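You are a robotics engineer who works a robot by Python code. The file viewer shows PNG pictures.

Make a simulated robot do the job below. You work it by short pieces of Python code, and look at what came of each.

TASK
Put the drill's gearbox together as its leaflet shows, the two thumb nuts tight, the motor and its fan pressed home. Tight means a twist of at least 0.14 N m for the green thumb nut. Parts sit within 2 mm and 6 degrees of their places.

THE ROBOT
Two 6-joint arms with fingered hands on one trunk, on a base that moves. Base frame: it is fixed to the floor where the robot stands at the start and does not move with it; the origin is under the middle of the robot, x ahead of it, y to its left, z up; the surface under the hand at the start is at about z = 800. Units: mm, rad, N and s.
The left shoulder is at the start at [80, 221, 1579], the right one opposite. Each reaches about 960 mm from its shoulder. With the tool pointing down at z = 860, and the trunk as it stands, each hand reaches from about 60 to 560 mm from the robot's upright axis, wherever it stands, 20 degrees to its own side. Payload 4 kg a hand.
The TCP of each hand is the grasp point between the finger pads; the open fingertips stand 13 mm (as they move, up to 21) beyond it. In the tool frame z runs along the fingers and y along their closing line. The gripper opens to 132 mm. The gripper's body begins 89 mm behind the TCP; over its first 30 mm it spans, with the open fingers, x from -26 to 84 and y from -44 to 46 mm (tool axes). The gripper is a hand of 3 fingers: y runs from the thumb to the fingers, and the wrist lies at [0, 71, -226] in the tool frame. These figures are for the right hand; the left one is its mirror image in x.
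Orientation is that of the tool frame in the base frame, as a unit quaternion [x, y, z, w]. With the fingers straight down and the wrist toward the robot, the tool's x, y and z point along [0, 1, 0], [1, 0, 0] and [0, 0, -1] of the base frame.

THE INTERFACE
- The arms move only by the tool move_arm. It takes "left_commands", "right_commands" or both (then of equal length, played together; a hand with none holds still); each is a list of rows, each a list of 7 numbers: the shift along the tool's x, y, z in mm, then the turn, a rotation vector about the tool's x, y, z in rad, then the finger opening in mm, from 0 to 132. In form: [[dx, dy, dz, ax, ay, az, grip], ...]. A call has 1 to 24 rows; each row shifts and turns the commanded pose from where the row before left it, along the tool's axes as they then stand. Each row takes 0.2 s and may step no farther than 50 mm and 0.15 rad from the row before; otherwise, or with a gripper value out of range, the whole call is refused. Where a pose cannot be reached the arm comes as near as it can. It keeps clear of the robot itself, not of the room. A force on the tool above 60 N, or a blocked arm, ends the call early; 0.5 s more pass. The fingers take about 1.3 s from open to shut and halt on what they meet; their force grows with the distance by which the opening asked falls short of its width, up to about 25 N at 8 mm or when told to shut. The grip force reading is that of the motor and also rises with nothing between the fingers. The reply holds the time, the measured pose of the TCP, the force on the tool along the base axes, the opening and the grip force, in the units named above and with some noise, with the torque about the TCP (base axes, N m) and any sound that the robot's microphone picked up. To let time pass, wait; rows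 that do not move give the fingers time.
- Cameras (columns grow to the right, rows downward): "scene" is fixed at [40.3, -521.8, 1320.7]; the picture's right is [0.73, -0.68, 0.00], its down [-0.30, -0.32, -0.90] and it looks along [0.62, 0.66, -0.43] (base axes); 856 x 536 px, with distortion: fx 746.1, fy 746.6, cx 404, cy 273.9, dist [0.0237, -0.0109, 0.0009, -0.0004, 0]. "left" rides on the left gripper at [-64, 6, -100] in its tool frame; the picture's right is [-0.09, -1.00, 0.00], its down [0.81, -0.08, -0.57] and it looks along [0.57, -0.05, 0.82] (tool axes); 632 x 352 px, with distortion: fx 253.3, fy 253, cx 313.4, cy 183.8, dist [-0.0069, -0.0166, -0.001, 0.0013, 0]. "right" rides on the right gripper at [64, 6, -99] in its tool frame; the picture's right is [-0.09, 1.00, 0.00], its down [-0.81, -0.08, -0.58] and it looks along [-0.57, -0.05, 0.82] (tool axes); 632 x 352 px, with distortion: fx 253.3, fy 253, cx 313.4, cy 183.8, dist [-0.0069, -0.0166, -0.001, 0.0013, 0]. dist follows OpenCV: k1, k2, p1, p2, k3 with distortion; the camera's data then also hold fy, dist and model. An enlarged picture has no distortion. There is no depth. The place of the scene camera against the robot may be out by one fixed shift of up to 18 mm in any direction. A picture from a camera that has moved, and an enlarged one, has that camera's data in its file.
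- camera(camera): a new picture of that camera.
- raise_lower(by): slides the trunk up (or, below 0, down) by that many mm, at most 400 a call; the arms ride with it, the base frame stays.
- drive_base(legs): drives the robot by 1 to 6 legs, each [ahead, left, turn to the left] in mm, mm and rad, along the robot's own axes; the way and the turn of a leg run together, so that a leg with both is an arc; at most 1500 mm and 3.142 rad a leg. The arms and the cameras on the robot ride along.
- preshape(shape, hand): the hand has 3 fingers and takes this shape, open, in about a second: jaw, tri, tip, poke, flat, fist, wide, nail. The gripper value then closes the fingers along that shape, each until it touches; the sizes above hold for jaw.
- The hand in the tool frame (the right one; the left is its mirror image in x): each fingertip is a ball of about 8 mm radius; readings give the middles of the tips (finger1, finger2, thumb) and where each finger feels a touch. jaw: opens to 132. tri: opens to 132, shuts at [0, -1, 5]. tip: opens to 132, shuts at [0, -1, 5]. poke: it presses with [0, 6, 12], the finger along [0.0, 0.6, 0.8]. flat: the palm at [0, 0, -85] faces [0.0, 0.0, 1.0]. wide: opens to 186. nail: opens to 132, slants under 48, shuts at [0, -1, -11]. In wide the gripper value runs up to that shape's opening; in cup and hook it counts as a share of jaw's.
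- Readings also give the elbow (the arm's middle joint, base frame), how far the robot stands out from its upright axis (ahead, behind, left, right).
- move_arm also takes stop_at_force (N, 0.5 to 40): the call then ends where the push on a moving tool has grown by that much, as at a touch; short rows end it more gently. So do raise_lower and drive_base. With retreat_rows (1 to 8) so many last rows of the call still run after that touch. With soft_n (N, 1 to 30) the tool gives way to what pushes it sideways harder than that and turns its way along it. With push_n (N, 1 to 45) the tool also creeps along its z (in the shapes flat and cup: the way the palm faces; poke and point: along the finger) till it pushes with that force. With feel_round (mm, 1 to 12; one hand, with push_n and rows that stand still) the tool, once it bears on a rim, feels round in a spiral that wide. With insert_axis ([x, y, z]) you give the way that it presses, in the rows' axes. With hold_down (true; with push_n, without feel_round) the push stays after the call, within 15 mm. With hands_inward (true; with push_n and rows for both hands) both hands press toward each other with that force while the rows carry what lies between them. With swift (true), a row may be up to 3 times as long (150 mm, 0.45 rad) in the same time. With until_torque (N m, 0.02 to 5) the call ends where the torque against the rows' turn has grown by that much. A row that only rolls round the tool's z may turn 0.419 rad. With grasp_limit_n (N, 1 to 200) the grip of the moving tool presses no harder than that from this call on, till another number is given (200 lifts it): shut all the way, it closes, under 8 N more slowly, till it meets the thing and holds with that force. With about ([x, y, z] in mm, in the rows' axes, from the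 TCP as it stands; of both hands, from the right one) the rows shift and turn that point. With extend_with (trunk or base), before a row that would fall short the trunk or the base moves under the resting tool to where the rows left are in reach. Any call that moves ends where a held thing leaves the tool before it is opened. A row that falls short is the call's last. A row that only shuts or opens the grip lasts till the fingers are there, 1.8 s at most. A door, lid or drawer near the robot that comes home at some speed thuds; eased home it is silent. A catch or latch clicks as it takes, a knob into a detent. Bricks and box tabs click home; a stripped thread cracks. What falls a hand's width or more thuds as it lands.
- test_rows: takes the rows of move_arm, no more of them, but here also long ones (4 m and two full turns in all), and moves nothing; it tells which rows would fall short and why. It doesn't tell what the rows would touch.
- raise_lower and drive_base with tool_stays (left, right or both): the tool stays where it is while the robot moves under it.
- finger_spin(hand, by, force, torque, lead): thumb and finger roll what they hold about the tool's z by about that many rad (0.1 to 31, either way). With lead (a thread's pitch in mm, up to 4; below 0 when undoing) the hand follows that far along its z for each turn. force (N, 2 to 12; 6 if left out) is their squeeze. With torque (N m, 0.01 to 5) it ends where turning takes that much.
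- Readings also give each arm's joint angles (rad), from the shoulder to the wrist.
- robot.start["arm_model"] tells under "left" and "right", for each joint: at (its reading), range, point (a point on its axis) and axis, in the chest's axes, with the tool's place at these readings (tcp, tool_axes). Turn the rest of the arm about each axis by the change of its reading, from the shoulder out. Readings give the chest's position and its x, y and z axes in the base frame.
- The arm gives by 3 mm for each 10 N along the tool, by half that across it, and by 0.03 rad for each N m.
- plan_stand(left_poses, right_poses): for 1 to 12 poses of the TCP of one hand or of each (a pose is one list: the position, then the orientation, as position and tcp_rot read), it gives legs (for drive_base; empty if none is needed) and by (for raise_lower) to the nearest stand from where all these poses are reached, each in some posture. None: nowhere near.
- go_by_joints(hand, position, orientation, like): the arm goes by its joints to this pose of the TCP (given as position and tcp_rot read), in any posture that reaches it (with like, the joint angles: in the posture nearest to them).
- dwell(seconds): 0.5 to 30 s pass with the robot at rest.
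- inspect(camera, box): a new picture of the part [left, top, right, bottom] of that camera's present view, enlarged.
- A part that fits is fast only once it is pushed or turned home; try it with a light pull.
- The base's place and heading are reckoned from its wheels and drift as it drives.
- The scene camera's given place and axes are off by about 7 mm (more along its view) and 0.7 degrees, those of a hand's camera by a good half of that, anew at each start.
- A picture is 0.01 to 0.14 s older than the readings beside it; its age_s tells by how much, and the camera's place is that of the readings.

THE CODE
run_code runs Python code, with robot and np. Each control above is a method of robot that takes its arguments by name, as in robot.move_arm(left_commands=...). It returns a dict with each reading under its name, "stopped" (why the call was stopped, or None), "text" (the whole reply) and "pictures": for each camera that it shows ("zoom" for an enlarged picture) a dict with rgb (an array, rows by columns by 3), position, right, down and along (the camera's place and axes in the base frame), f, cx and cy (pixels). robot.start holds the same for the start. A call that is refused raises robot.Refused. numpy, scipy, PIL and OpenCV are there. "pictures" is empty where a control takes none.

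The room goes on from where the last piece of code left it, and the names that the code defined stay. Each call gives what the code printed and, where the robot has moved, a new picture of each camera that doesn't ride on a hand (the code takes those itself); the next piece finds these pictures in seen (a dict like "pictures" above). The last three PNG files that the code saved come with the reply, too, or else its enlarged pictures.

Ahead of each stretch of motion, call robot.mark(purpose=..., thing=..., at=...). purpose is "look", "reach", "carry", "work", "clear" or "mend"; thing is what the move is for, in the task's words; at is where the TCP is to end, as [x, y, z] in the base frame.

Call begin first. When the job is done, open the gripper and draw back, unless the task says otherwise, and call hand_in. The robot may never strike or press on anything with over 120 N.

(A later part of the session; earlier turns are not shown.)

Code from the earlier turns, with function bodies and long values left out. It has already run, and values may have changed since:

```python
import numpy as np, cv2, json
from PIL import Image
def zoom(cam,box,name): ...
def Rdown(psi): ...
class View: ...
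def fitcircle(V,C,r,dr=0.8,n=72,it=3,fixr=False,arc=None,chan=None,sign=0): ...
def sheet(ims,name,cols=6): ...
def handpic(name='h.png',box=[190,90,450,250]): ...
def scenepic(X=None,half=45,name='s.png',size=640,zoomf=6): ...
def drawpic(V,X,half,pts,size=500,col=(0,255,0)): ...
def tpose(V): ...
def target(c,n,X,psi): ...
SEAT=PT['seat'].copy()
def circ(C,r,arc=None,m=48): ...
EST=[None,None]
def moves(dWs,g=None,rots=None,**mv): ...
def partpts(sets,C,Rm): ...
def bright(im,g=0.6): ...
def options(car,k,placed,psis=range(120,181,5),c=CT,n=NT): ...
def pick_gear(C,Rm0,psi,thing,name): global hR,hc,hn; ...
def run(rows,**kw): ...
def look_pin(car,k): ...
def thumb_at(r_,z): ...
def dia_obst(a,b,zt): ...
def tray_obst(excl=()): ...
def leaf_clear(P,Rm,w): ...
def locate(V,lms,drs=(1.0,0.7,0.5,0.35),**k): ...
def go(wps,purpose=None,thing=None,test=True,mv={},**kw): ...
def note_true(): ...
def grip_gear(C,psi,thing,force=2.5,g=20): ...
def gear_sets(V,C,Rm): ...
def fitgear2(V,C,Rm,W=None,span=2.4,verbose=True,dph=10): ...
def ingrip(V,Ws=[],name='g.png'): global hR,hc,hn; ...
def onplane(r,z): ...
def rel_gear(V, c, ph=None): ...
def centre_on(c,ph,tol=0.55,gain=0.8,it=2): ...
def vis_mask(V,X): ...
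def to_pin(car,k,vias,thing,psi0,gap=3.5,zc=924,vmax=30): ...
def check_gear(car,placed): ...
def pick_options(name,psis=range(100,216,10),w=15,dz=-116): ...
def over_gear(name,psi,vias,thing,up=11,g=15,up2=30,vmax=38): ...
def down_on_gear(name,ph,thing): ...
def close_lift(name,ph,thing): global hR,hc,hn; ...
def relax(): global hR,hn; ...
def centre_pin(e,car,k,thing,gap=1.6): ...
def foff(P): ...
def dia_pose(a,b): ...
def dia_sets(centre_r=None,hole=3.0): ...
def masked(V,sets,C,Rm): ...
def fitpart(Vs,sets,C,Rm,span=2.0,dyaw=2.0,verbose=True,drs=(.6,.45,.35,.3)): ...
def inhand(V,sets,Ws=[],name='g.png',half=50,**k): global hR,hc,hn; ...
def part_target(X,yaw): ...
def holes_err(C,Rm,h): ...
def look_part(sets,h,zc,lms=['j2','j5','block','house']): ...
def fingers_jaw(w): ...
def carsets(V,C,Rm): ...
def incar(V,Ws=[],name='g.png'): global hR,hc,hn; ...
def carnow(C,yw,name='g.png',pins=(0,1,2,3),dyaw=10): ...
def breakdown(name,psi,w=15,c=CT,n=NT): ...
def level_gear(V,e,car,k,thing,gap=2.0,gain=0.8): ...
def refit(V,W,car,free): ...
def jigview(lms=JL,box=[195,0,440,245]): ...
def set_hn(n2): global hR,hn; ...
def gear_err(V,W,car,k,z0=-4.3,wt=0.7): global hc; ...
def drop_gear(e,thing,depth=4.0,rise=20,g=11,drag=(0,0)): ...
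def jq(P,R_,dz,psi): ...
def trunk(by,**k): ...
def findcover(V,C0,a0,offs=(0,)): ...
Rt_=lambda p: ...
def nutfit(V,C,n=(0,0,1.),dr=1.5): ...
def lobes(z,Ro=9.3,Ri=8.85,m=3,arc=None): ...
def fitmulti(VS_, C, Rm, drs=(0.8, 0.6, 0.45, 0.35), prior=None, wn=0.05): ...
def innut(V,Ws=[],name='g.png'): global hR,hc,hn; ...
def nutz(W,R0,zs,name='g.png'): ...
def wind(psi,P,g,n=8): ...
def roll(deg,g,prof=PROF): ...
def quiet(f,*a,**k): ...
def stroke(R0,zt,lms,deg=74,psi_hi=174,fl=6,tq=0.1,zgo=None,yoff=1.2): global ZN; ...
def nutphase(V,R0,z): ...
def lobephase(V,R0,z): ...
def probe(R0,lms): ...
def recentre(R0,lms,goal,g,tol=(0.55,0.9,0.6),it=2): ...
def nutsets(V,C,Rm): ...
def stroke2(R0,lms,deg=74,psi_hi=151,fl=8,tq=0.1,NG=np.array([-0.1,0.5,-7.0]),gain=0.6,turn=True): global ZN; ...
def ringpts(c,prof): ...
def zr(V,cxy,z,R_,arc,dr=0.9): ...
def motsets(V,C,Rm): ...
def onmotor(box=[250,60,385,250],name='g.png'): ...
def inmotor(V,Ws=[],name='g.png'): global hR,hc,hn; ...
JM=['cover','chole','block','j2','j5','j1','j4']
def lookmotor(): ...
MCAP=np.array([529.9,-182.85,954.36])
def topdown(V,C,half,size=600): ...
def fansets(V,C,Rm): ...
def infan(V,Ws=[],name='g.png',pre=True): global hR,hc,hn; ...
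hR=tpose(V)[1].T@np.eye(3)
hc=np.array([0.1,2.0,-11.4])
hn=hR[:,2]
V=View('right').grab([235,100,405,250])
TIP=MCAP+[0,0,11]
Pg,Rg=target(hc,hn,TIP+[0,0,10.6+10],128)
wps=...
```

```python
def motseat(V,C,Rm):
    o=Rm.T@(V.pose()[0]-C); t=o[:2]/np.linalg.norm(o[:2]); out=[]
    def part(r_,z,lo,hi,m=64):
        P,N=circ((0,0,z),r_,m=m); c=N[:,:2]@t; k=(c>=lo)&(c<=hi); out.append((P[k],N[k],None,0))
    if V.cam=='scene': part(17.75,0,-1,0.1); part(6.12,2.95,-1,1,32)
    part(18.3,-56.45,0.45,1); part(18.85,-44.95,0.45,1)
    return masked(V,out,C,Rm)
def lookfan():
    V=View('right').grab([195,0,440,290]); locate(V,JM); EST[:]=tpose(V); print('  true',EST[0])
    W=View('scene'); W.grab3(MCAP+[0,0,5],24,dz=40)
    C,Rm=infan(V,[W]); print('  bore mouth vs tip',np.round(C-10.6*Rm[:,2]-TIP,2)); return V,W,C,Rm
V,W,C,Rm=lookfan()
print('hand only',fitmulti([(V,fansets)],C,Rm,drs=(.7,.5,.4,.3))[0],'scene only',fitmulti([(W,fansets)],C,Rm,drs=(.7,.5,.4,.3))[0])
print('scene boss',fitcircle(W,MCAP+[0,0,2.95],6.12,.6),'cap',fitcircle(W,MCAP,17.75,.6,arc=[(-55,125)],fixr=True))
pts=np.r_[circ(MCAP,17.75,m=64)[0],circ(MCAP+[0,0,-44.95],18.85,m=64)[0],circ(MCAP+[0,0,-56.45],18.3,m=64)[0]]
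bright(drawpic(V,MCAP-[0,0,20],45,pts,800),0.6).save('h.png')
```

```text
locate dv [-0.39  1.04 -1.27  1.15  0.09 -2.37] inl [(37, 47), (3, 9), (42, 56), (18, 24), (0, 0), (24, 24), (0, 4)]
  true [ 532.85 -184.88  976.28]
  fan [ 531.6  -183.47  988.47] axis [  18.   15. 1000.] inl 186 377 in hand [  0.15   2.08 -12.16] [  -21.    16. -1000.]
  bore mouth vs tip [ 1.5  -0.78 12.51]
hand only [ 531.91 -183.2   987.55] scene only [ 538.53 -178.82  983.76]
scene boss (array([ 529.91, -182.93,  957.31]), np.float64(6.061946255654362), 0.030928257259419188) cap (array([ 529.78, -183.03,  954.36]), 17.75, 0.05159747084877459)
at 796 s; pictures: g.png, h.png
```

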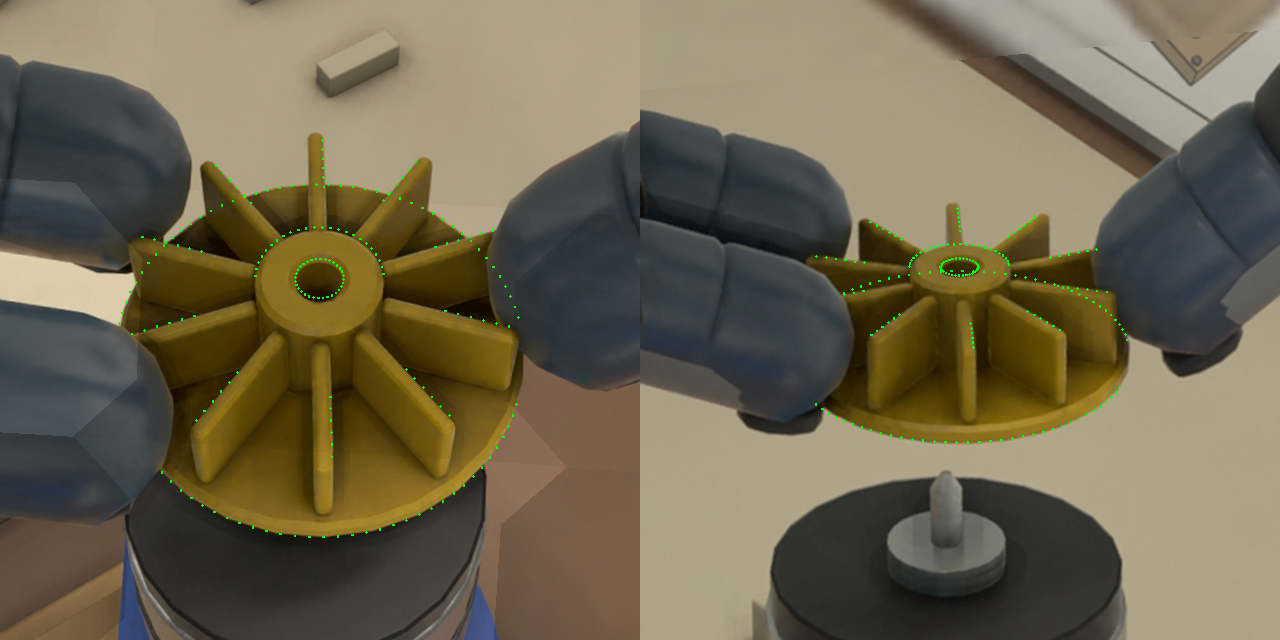

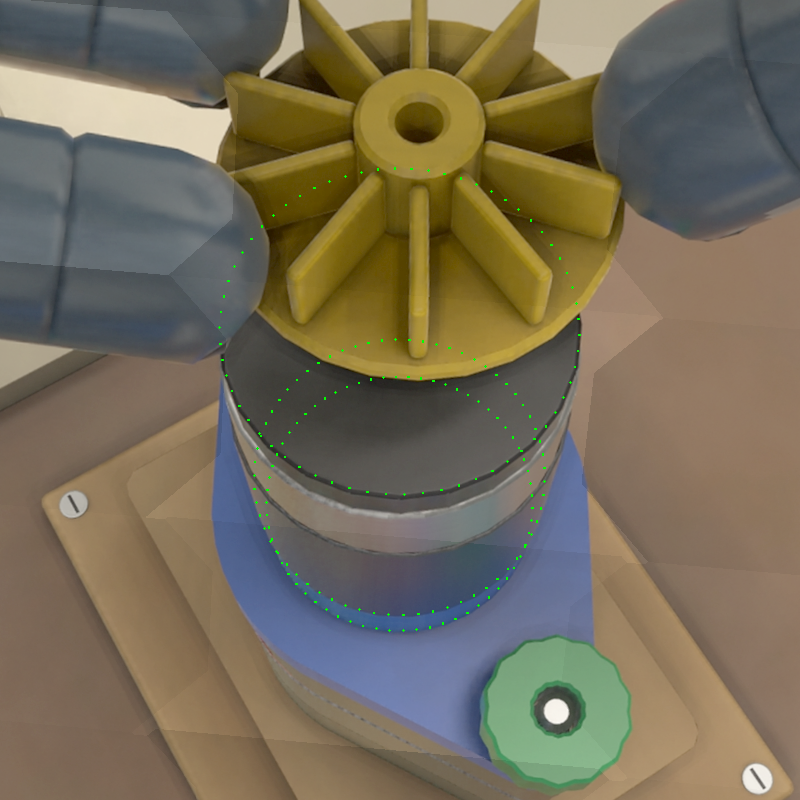

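```python
set_hn([-0.015,0.017,-1])
Pg,Rg=target(hc,hn,TIP+[0,0,10.6+2.5],128); print(Pg-EST[0])
r=go([(Pg,Rg,0)],'carry','fan',vmax=5,nmin=3,mv=dict(stop_at_force=3))
V,W,C,Rm=lookfan()
print('hand only',fitmulti([(V,fansets)],C,Rm,drs=(.7,.5,.4,.3))[0])
```

```text
[ -1.54   0.76 -10.01]
t 797.1 P [ 532.  -184.7  967.3] psi 128.1 tilt [25.  0.] F [0.4, -0.3, -1.0] T [0.02, -0.01, 0.02] w 24.5 gf 4.9 stop: None
  tips [[11.7, 20.5, -11.0], [-11.6, 20.2, -10.9], [0.2, -20.4, -12.4]]
  > right_touch: [[6.6, 15.3, -8.7], [-7.5, 13.4, -8.0], [0.5, -14.5, -12.0]]
  cam-pose [ 533.51 -185.05  965.02] psi 127.99 tilt [24.8  1.4]
  locate dv [-0.59  0.06 -2.05  1.72 -0.72 -2.05] inl [(37, 47), (1, 5), (50, 55), (18, 24), (0, 0), (24, 24), (0, 4)]
  true [ 531.15 -184.57  966.33]
  fan [ 529.61 -183.44  978.73] axis [   5.   -1. 1000.] inl 192 377 in hand [  0.34   2.08 -12.37] [  -18.    15. -1000.]
  bore mouth vs tip [-0.34 -0.57  2.77]
hand only [ 530.05 -183.06  977.66]
at 797 s; pictures: scene, g.png
```

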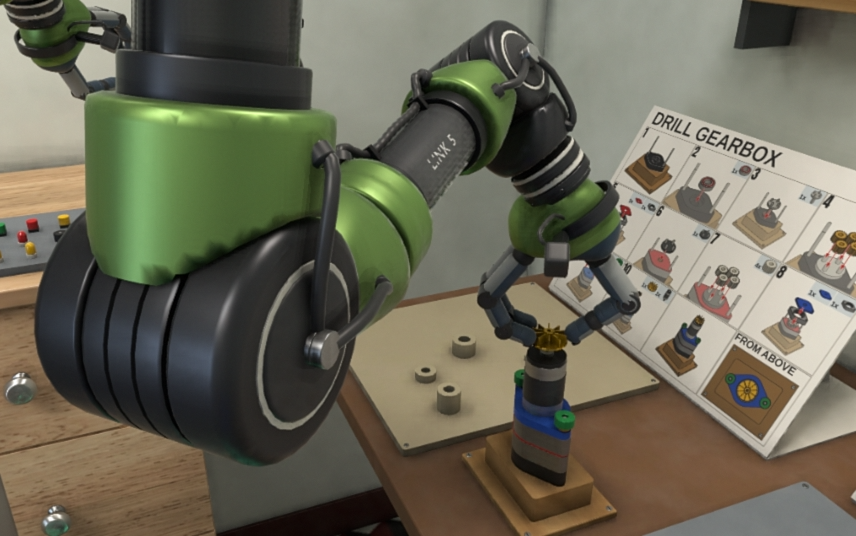

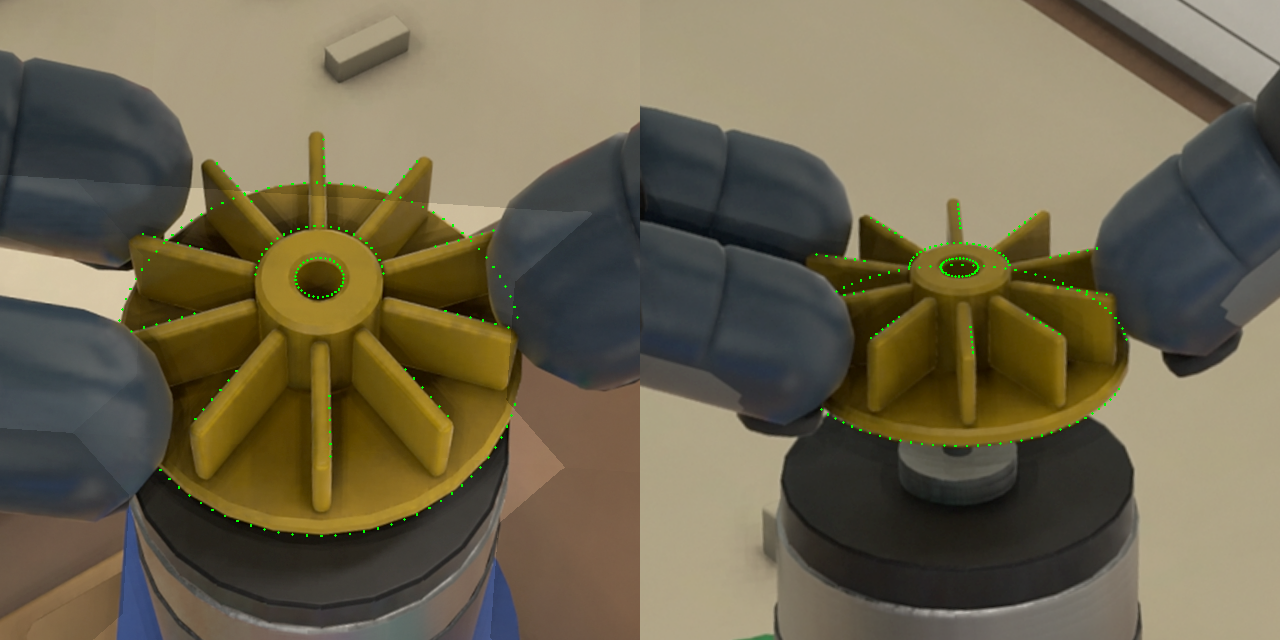

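```python
r=moves([(0.15,0.35,-1.5),(0,0,-2),(0,0,-2),(0,0,-2),(0,0,-1.5)],stop_at_force=3)
V,W,C,Rm=lookfan()
print('hand only',fitmulti([(V,fansets)],C,Rm,drs=(.7,.5,.4,.3))[0])
```

```text
t 798.5 P [ 531.9 -184.2  957.5] psi 128.1 tilt [25.  0.] F [-0.3, -0.9, 1.7] T [0.05, -0.01, 0.04] w 24.5 gf 5.4 stop: None
  tips [[11.7, 20.5, -11.0], [-12.7, 19.2, -10.4], [0.2, -20.4, -12.4]]
  > right_touch: [[6.7, 15.3, -8.4], [-6.9, 13.6, -6.8], [0.0, -14.1, -12.0]]
  cam-pose [ 533.01 -184.76  957.85] psi 127.93 tilt [23.3 -0.2]
  locate dv [-0.5   2.35 -1.75  1.51 -1.16  0.39] inl [(36, 45), (3, 7), (45, 55), (20, 24), (0, 0), (24, 24), (0, 1)]
  true [ 531.49 -183.62  956.92]
  fan [ 529.92 -182.61  969.73] axis [  12.   17. 1000.] inl 185 376 in hand [  0.42   2.02 -12.78] [ -35.   25. -999.]
  bore mouth vs tip [-0.11  0.07 -6.23]
hand only [ 530.37 -182.24  968.56]
at 798 s; pictures: scene, g.png
```

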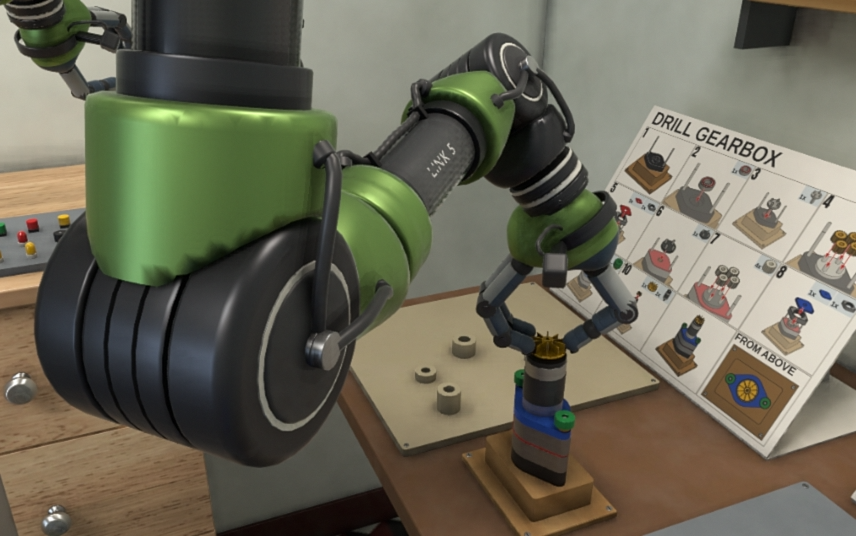

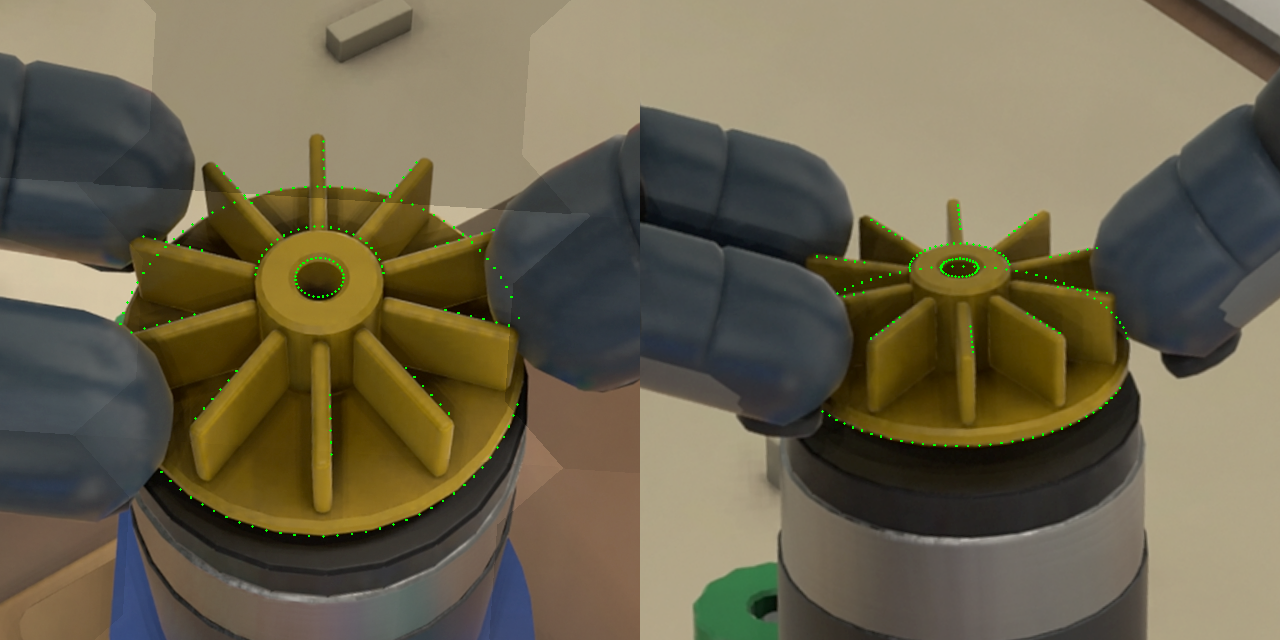

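```python
robot.mark(purpose='work',thing='fan',at=[531.4,-183.8,955.0])
r=moves([(0,-0.2,0)]+[(0,0,0)]*6,push_n=8,grasp_limit_n=8)
V,W,C,Rm=lookfan()
print('hand only',fitmulti([(V,fansets)],C,Rm,drs=(.7,.5,.4,.3))[0])
```

```text
t 800.0 P [ 530.8 -182.8  955. ] psi 128.1 tilt [28. -1.] F [-0.9, 0.3, 7.2] T [0.06, 0.03, 0.0] w 24.8 gf 7.8 stop: None
  tips [[11.7, 20.5, -11.0], [-11.4, 19.1, -12.0], [0.2, -20.4, -12.4]]
  > right_mean force: [-1.11, -0.95, 5.81]
  > right_touch: [[6.4, 15.1, -6.3], [-7.1, 14.4, -5.4], [0.2, -14.1, -11.5]]
  > heard: snap
  cam-pose [ 532.23 -185.63  954.43] psi 128.03 tilt [25.7 -0. ]
  locate dv [-1.17  1.18 -1.31  2.23  0.12 -0.26] inl [(36, 46), (4, 10), (52, 57), (18, 24), (0, 0), (24, 24), (2, 6)]
  true [ 531.02 -183.62  954.84]
  fan [ 529.89 -182.85  968.24] axis [   6.    8. 1000.] inl 206 375 in hand [  0.18   1.58 -13.38] [ -26.   23. -999.]
  bore mouth vs tip [-0.07 -0.08 -7.72]
hand only [ 530.17 -182.65  967.48]
at 800 s; pictures: scene, g.png
```

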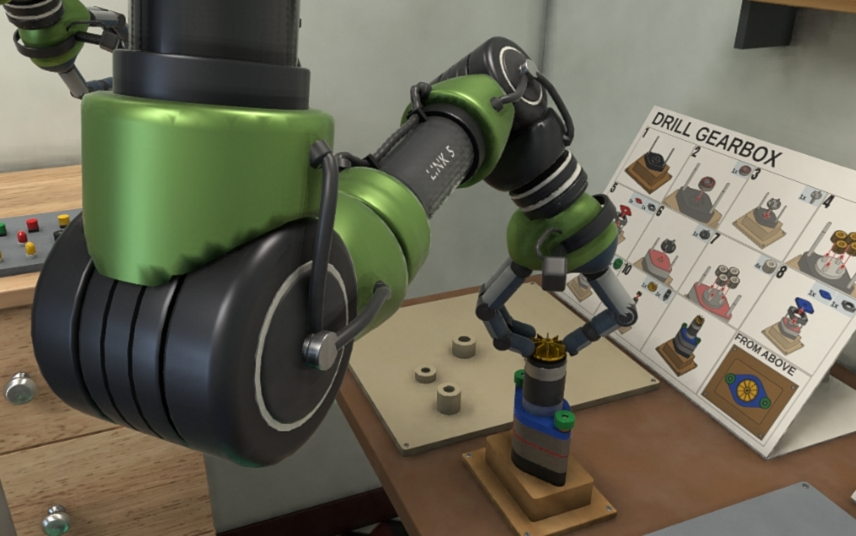

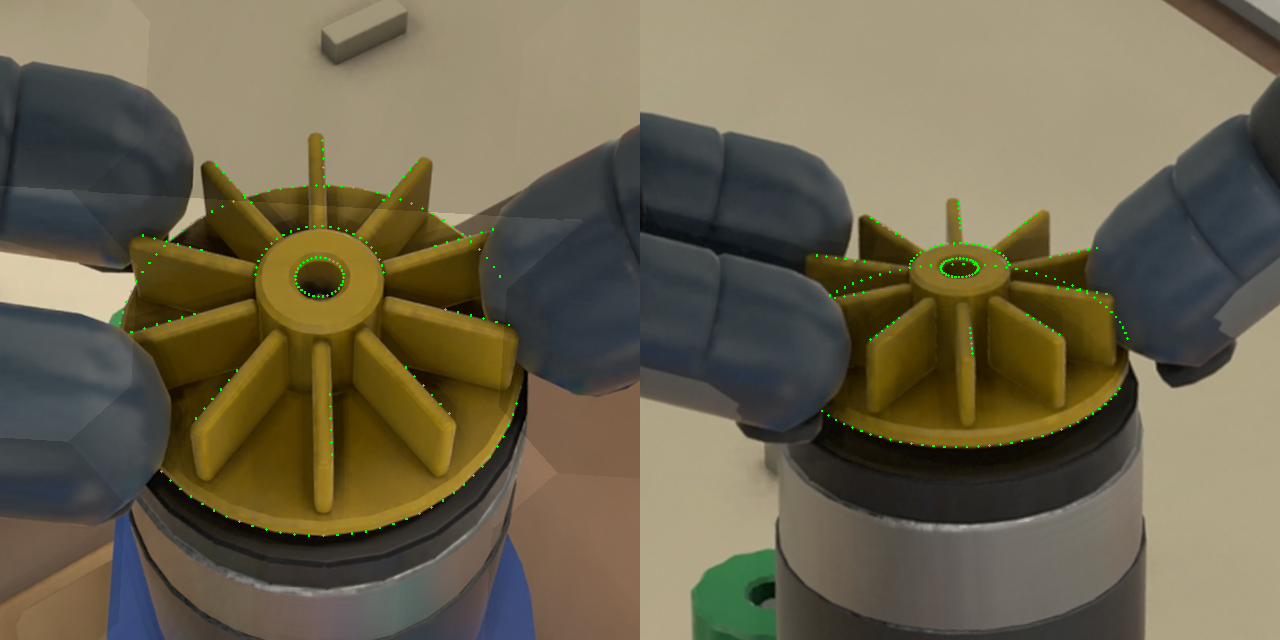

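```python
r=moves([(0,0,2.2),(0,0,2),(0,0,1.5),(0,0,0),(0,0,0)])
V,W,C,Rm=lookfan()
```

```text
t 801.1 P [ 532.8 -184.1  956.9] psi 128.1 tilt [25.  0.] F [-1.7, -0.8, -4.0] T [0.0, 0.0, -0.02] w 24.0 gf 7.9 stop: None
  tips [[11.7, 20.5, -11.0], [-11.9, 19.3, -11.8], [0.2, -20.4, -12.4]]
  > right_mean force: [-0.85, -1.07, -4.19]
  > right_touch: [[7.3, 15.5, -6.4], [-7.3, 13.8, -7.7], [0.1, -13.9, -11.1]]
  cam-pose [ 532.67 -185.05  957.03] psi 127.92 tilt [23.6  0.3]
  locate dv [ 0.01  1.8  -2.14  1.28 -0.55 -0.03] inl [(38, 47), (4, 9), (50, 59), (21, 24), (0, 0), (24, 24), (0, 0)]
  true [ 531.47 -184.06  956.76]
  fan [ 530.   -182.87  968.23] axis [  12.    1. 1000.] inl 213 377 in hand [  0.26   2.06 -11.44] [  -24.    12. -1000.]
  bore mouth vs tip [-0.02 -0.02 -7.73]
at 801 s; pictures: scene, g.png
```

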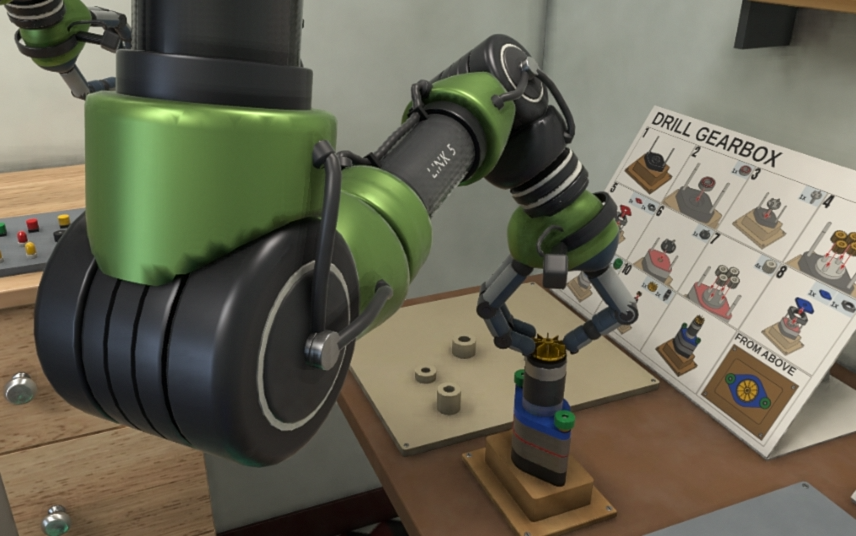

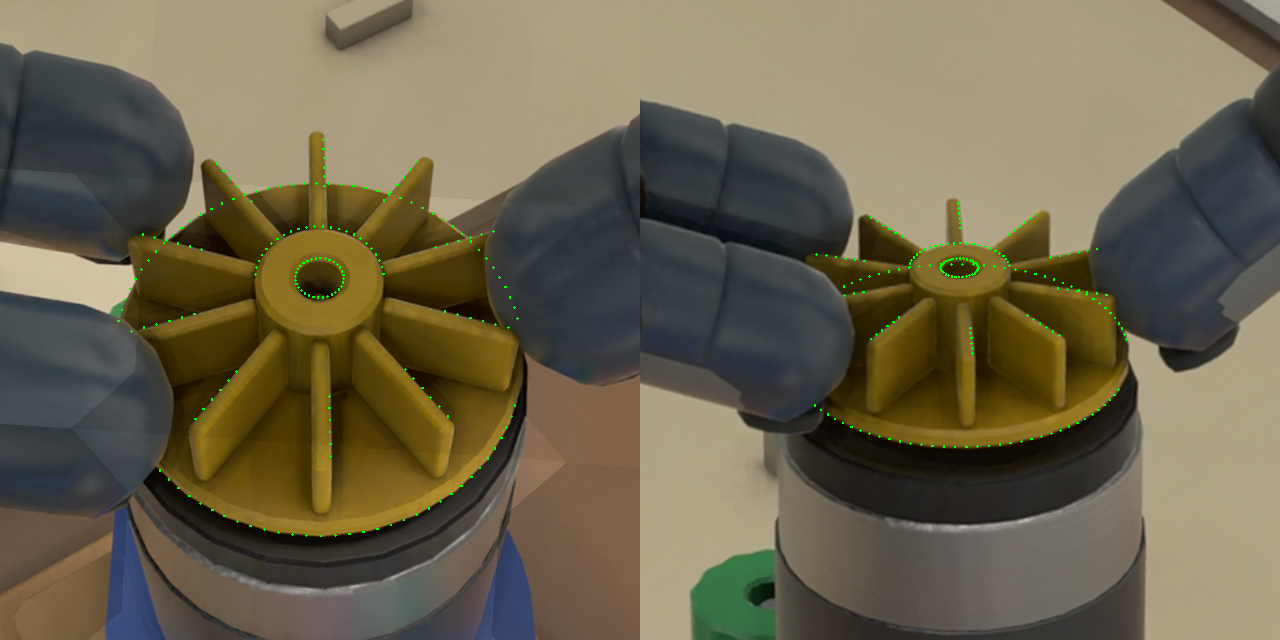

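```python
robot.mark(purpose='clear',thing='fan',at=[560.,-110.,1070.])
r=quiet(moves,[(0,0,-1.8),(0,0,0)],g=[0,44]); print(r['right_width'],r['right_contact_force'],r['stopped'])
EST[0]=np.array([531.4,-184.0,956.0])
r=go([(np.array([532,-183,1005.]),128,48),(np.array([560,-110,1070.]),128,100)],'clear','fan',round_=18)
W=scenepic(np.r_[SEAT[:2],900],85,'s.png',1000); handpic('h.png',[0,0,632,352])
```

```text
43.2 [-0.6, 1.0, 0.9] None
t 804.0 P [ 558.3 -109.9 1070.3] psi 128.1 tilt [-6. -2.] F [0.1, 0.1, 0.9] T [-0.03, 0.0, -0.01] w 101.1 gf 0.0 stop: None
  tips [[12.3, 57.2, 5.1], [-12.4, 58.0, 5.2], [0.3, -59.1, 3.4]]
  cam-pose [ 559.87 -109.49 1070.87] psi 127.94 tilt [-5.6 -3. ]
at 804 s; pictures: scene, s.png, h.png
```

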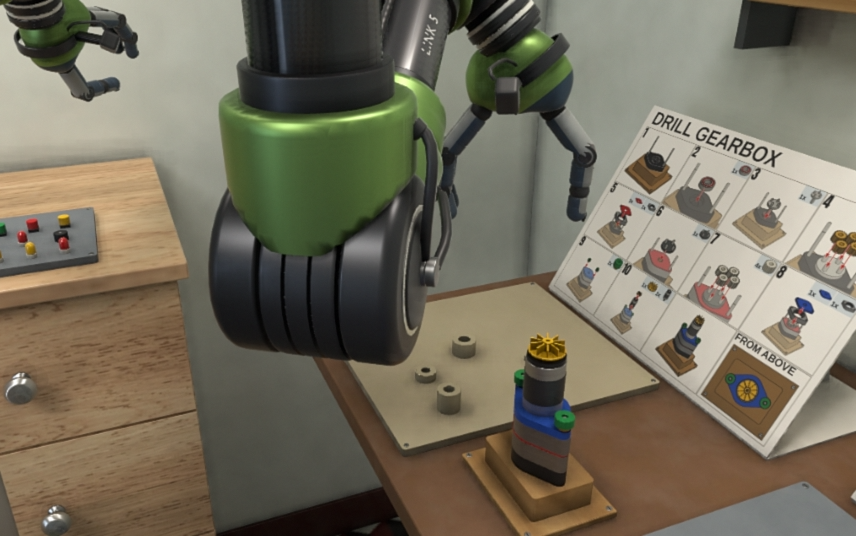

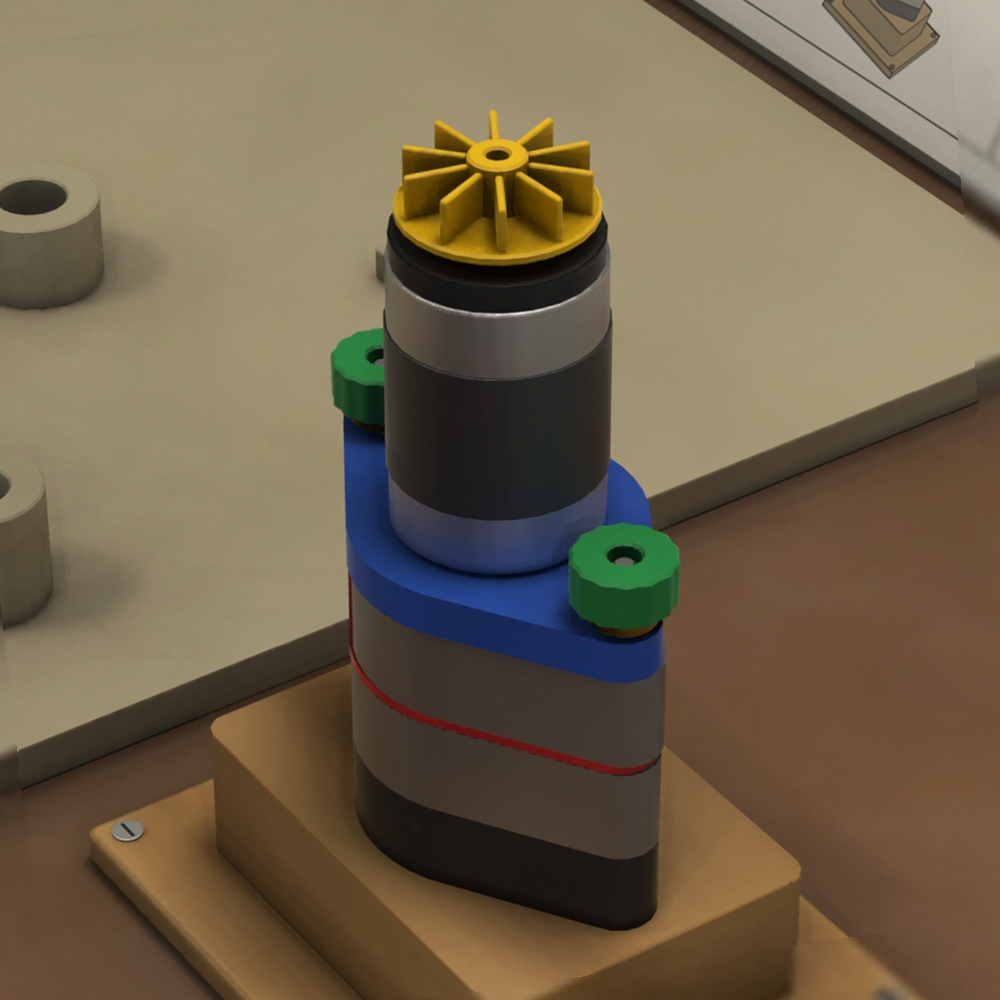

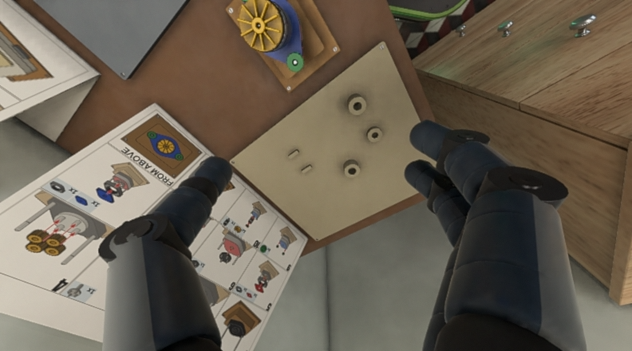

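```python
W=View('scene'); W.grab3(MCAP+[0,0,5],24,dz=40)
print('fan hub',fitcircle(W,np.r_[MCAP[:2],968.2],4.99,.6),'motor bottom',fitcircle(W,MCAP-[0,0,56.45],18.3,.7,arc=[(165,255)],fixr=True))
V=View('right').grab([205,0,350,105]); 
a=bright(drawpic(V,np.r_[SEAT[:2],925],62,[],650),0.8)
W=scenepic(np.r_[SEAT[:2],905],30,'s.png',650); b=Image.open('s.png').copy()
sheet([a,b],'g.png')
zoom('scene',[590,255,830,450],'h.png')
```

```text
fan hub (array([ 529.53, -183.17,  968.2 ]), np.float64(5.053259925844585), 0.031158626310171588) motor bottom (array([ 530.33, -182.17,  897.91]), 18.3, 0.050643808462647044)
at 804 s; pictures: s.png, g.png, h.png
```

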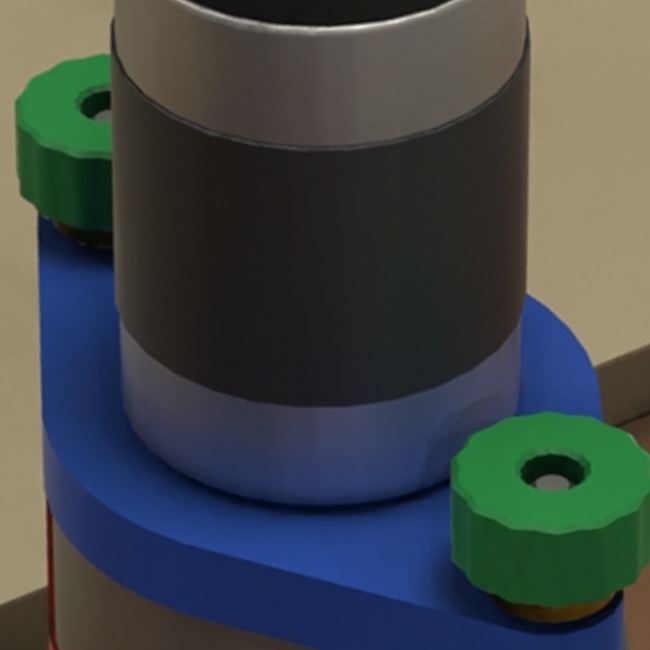

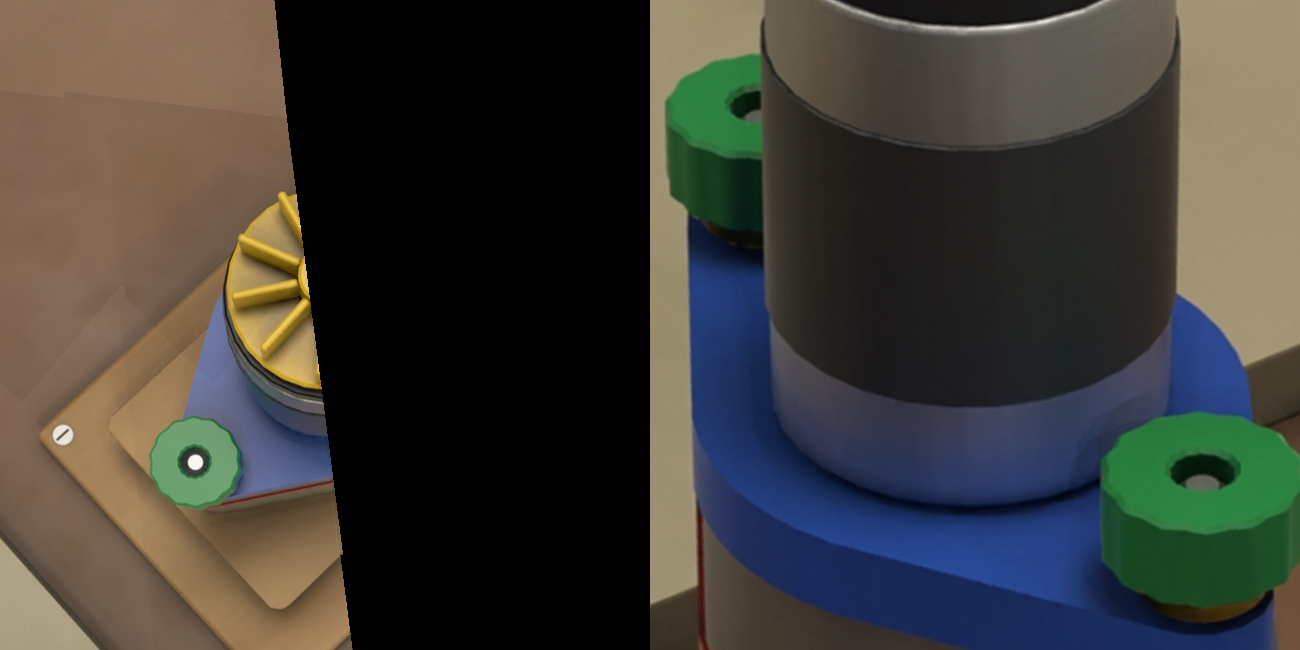

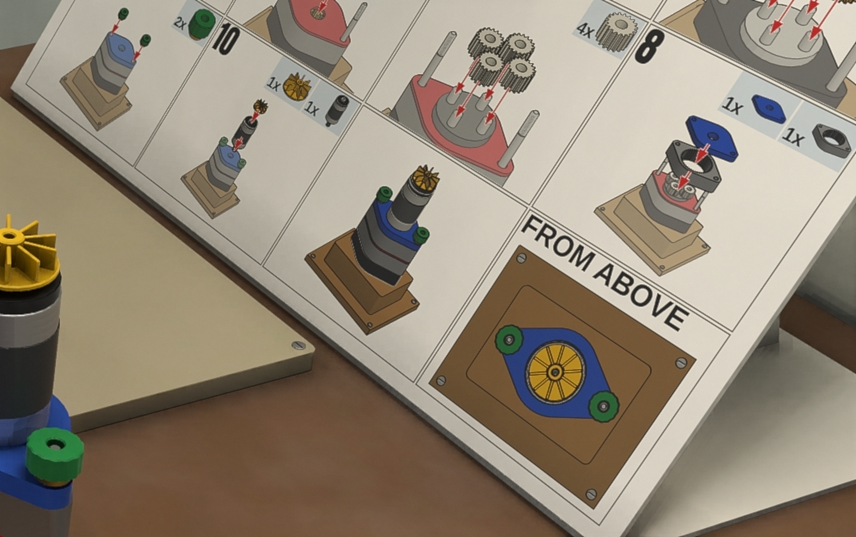

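Request:
hand_in()

```text
Handed in.
```

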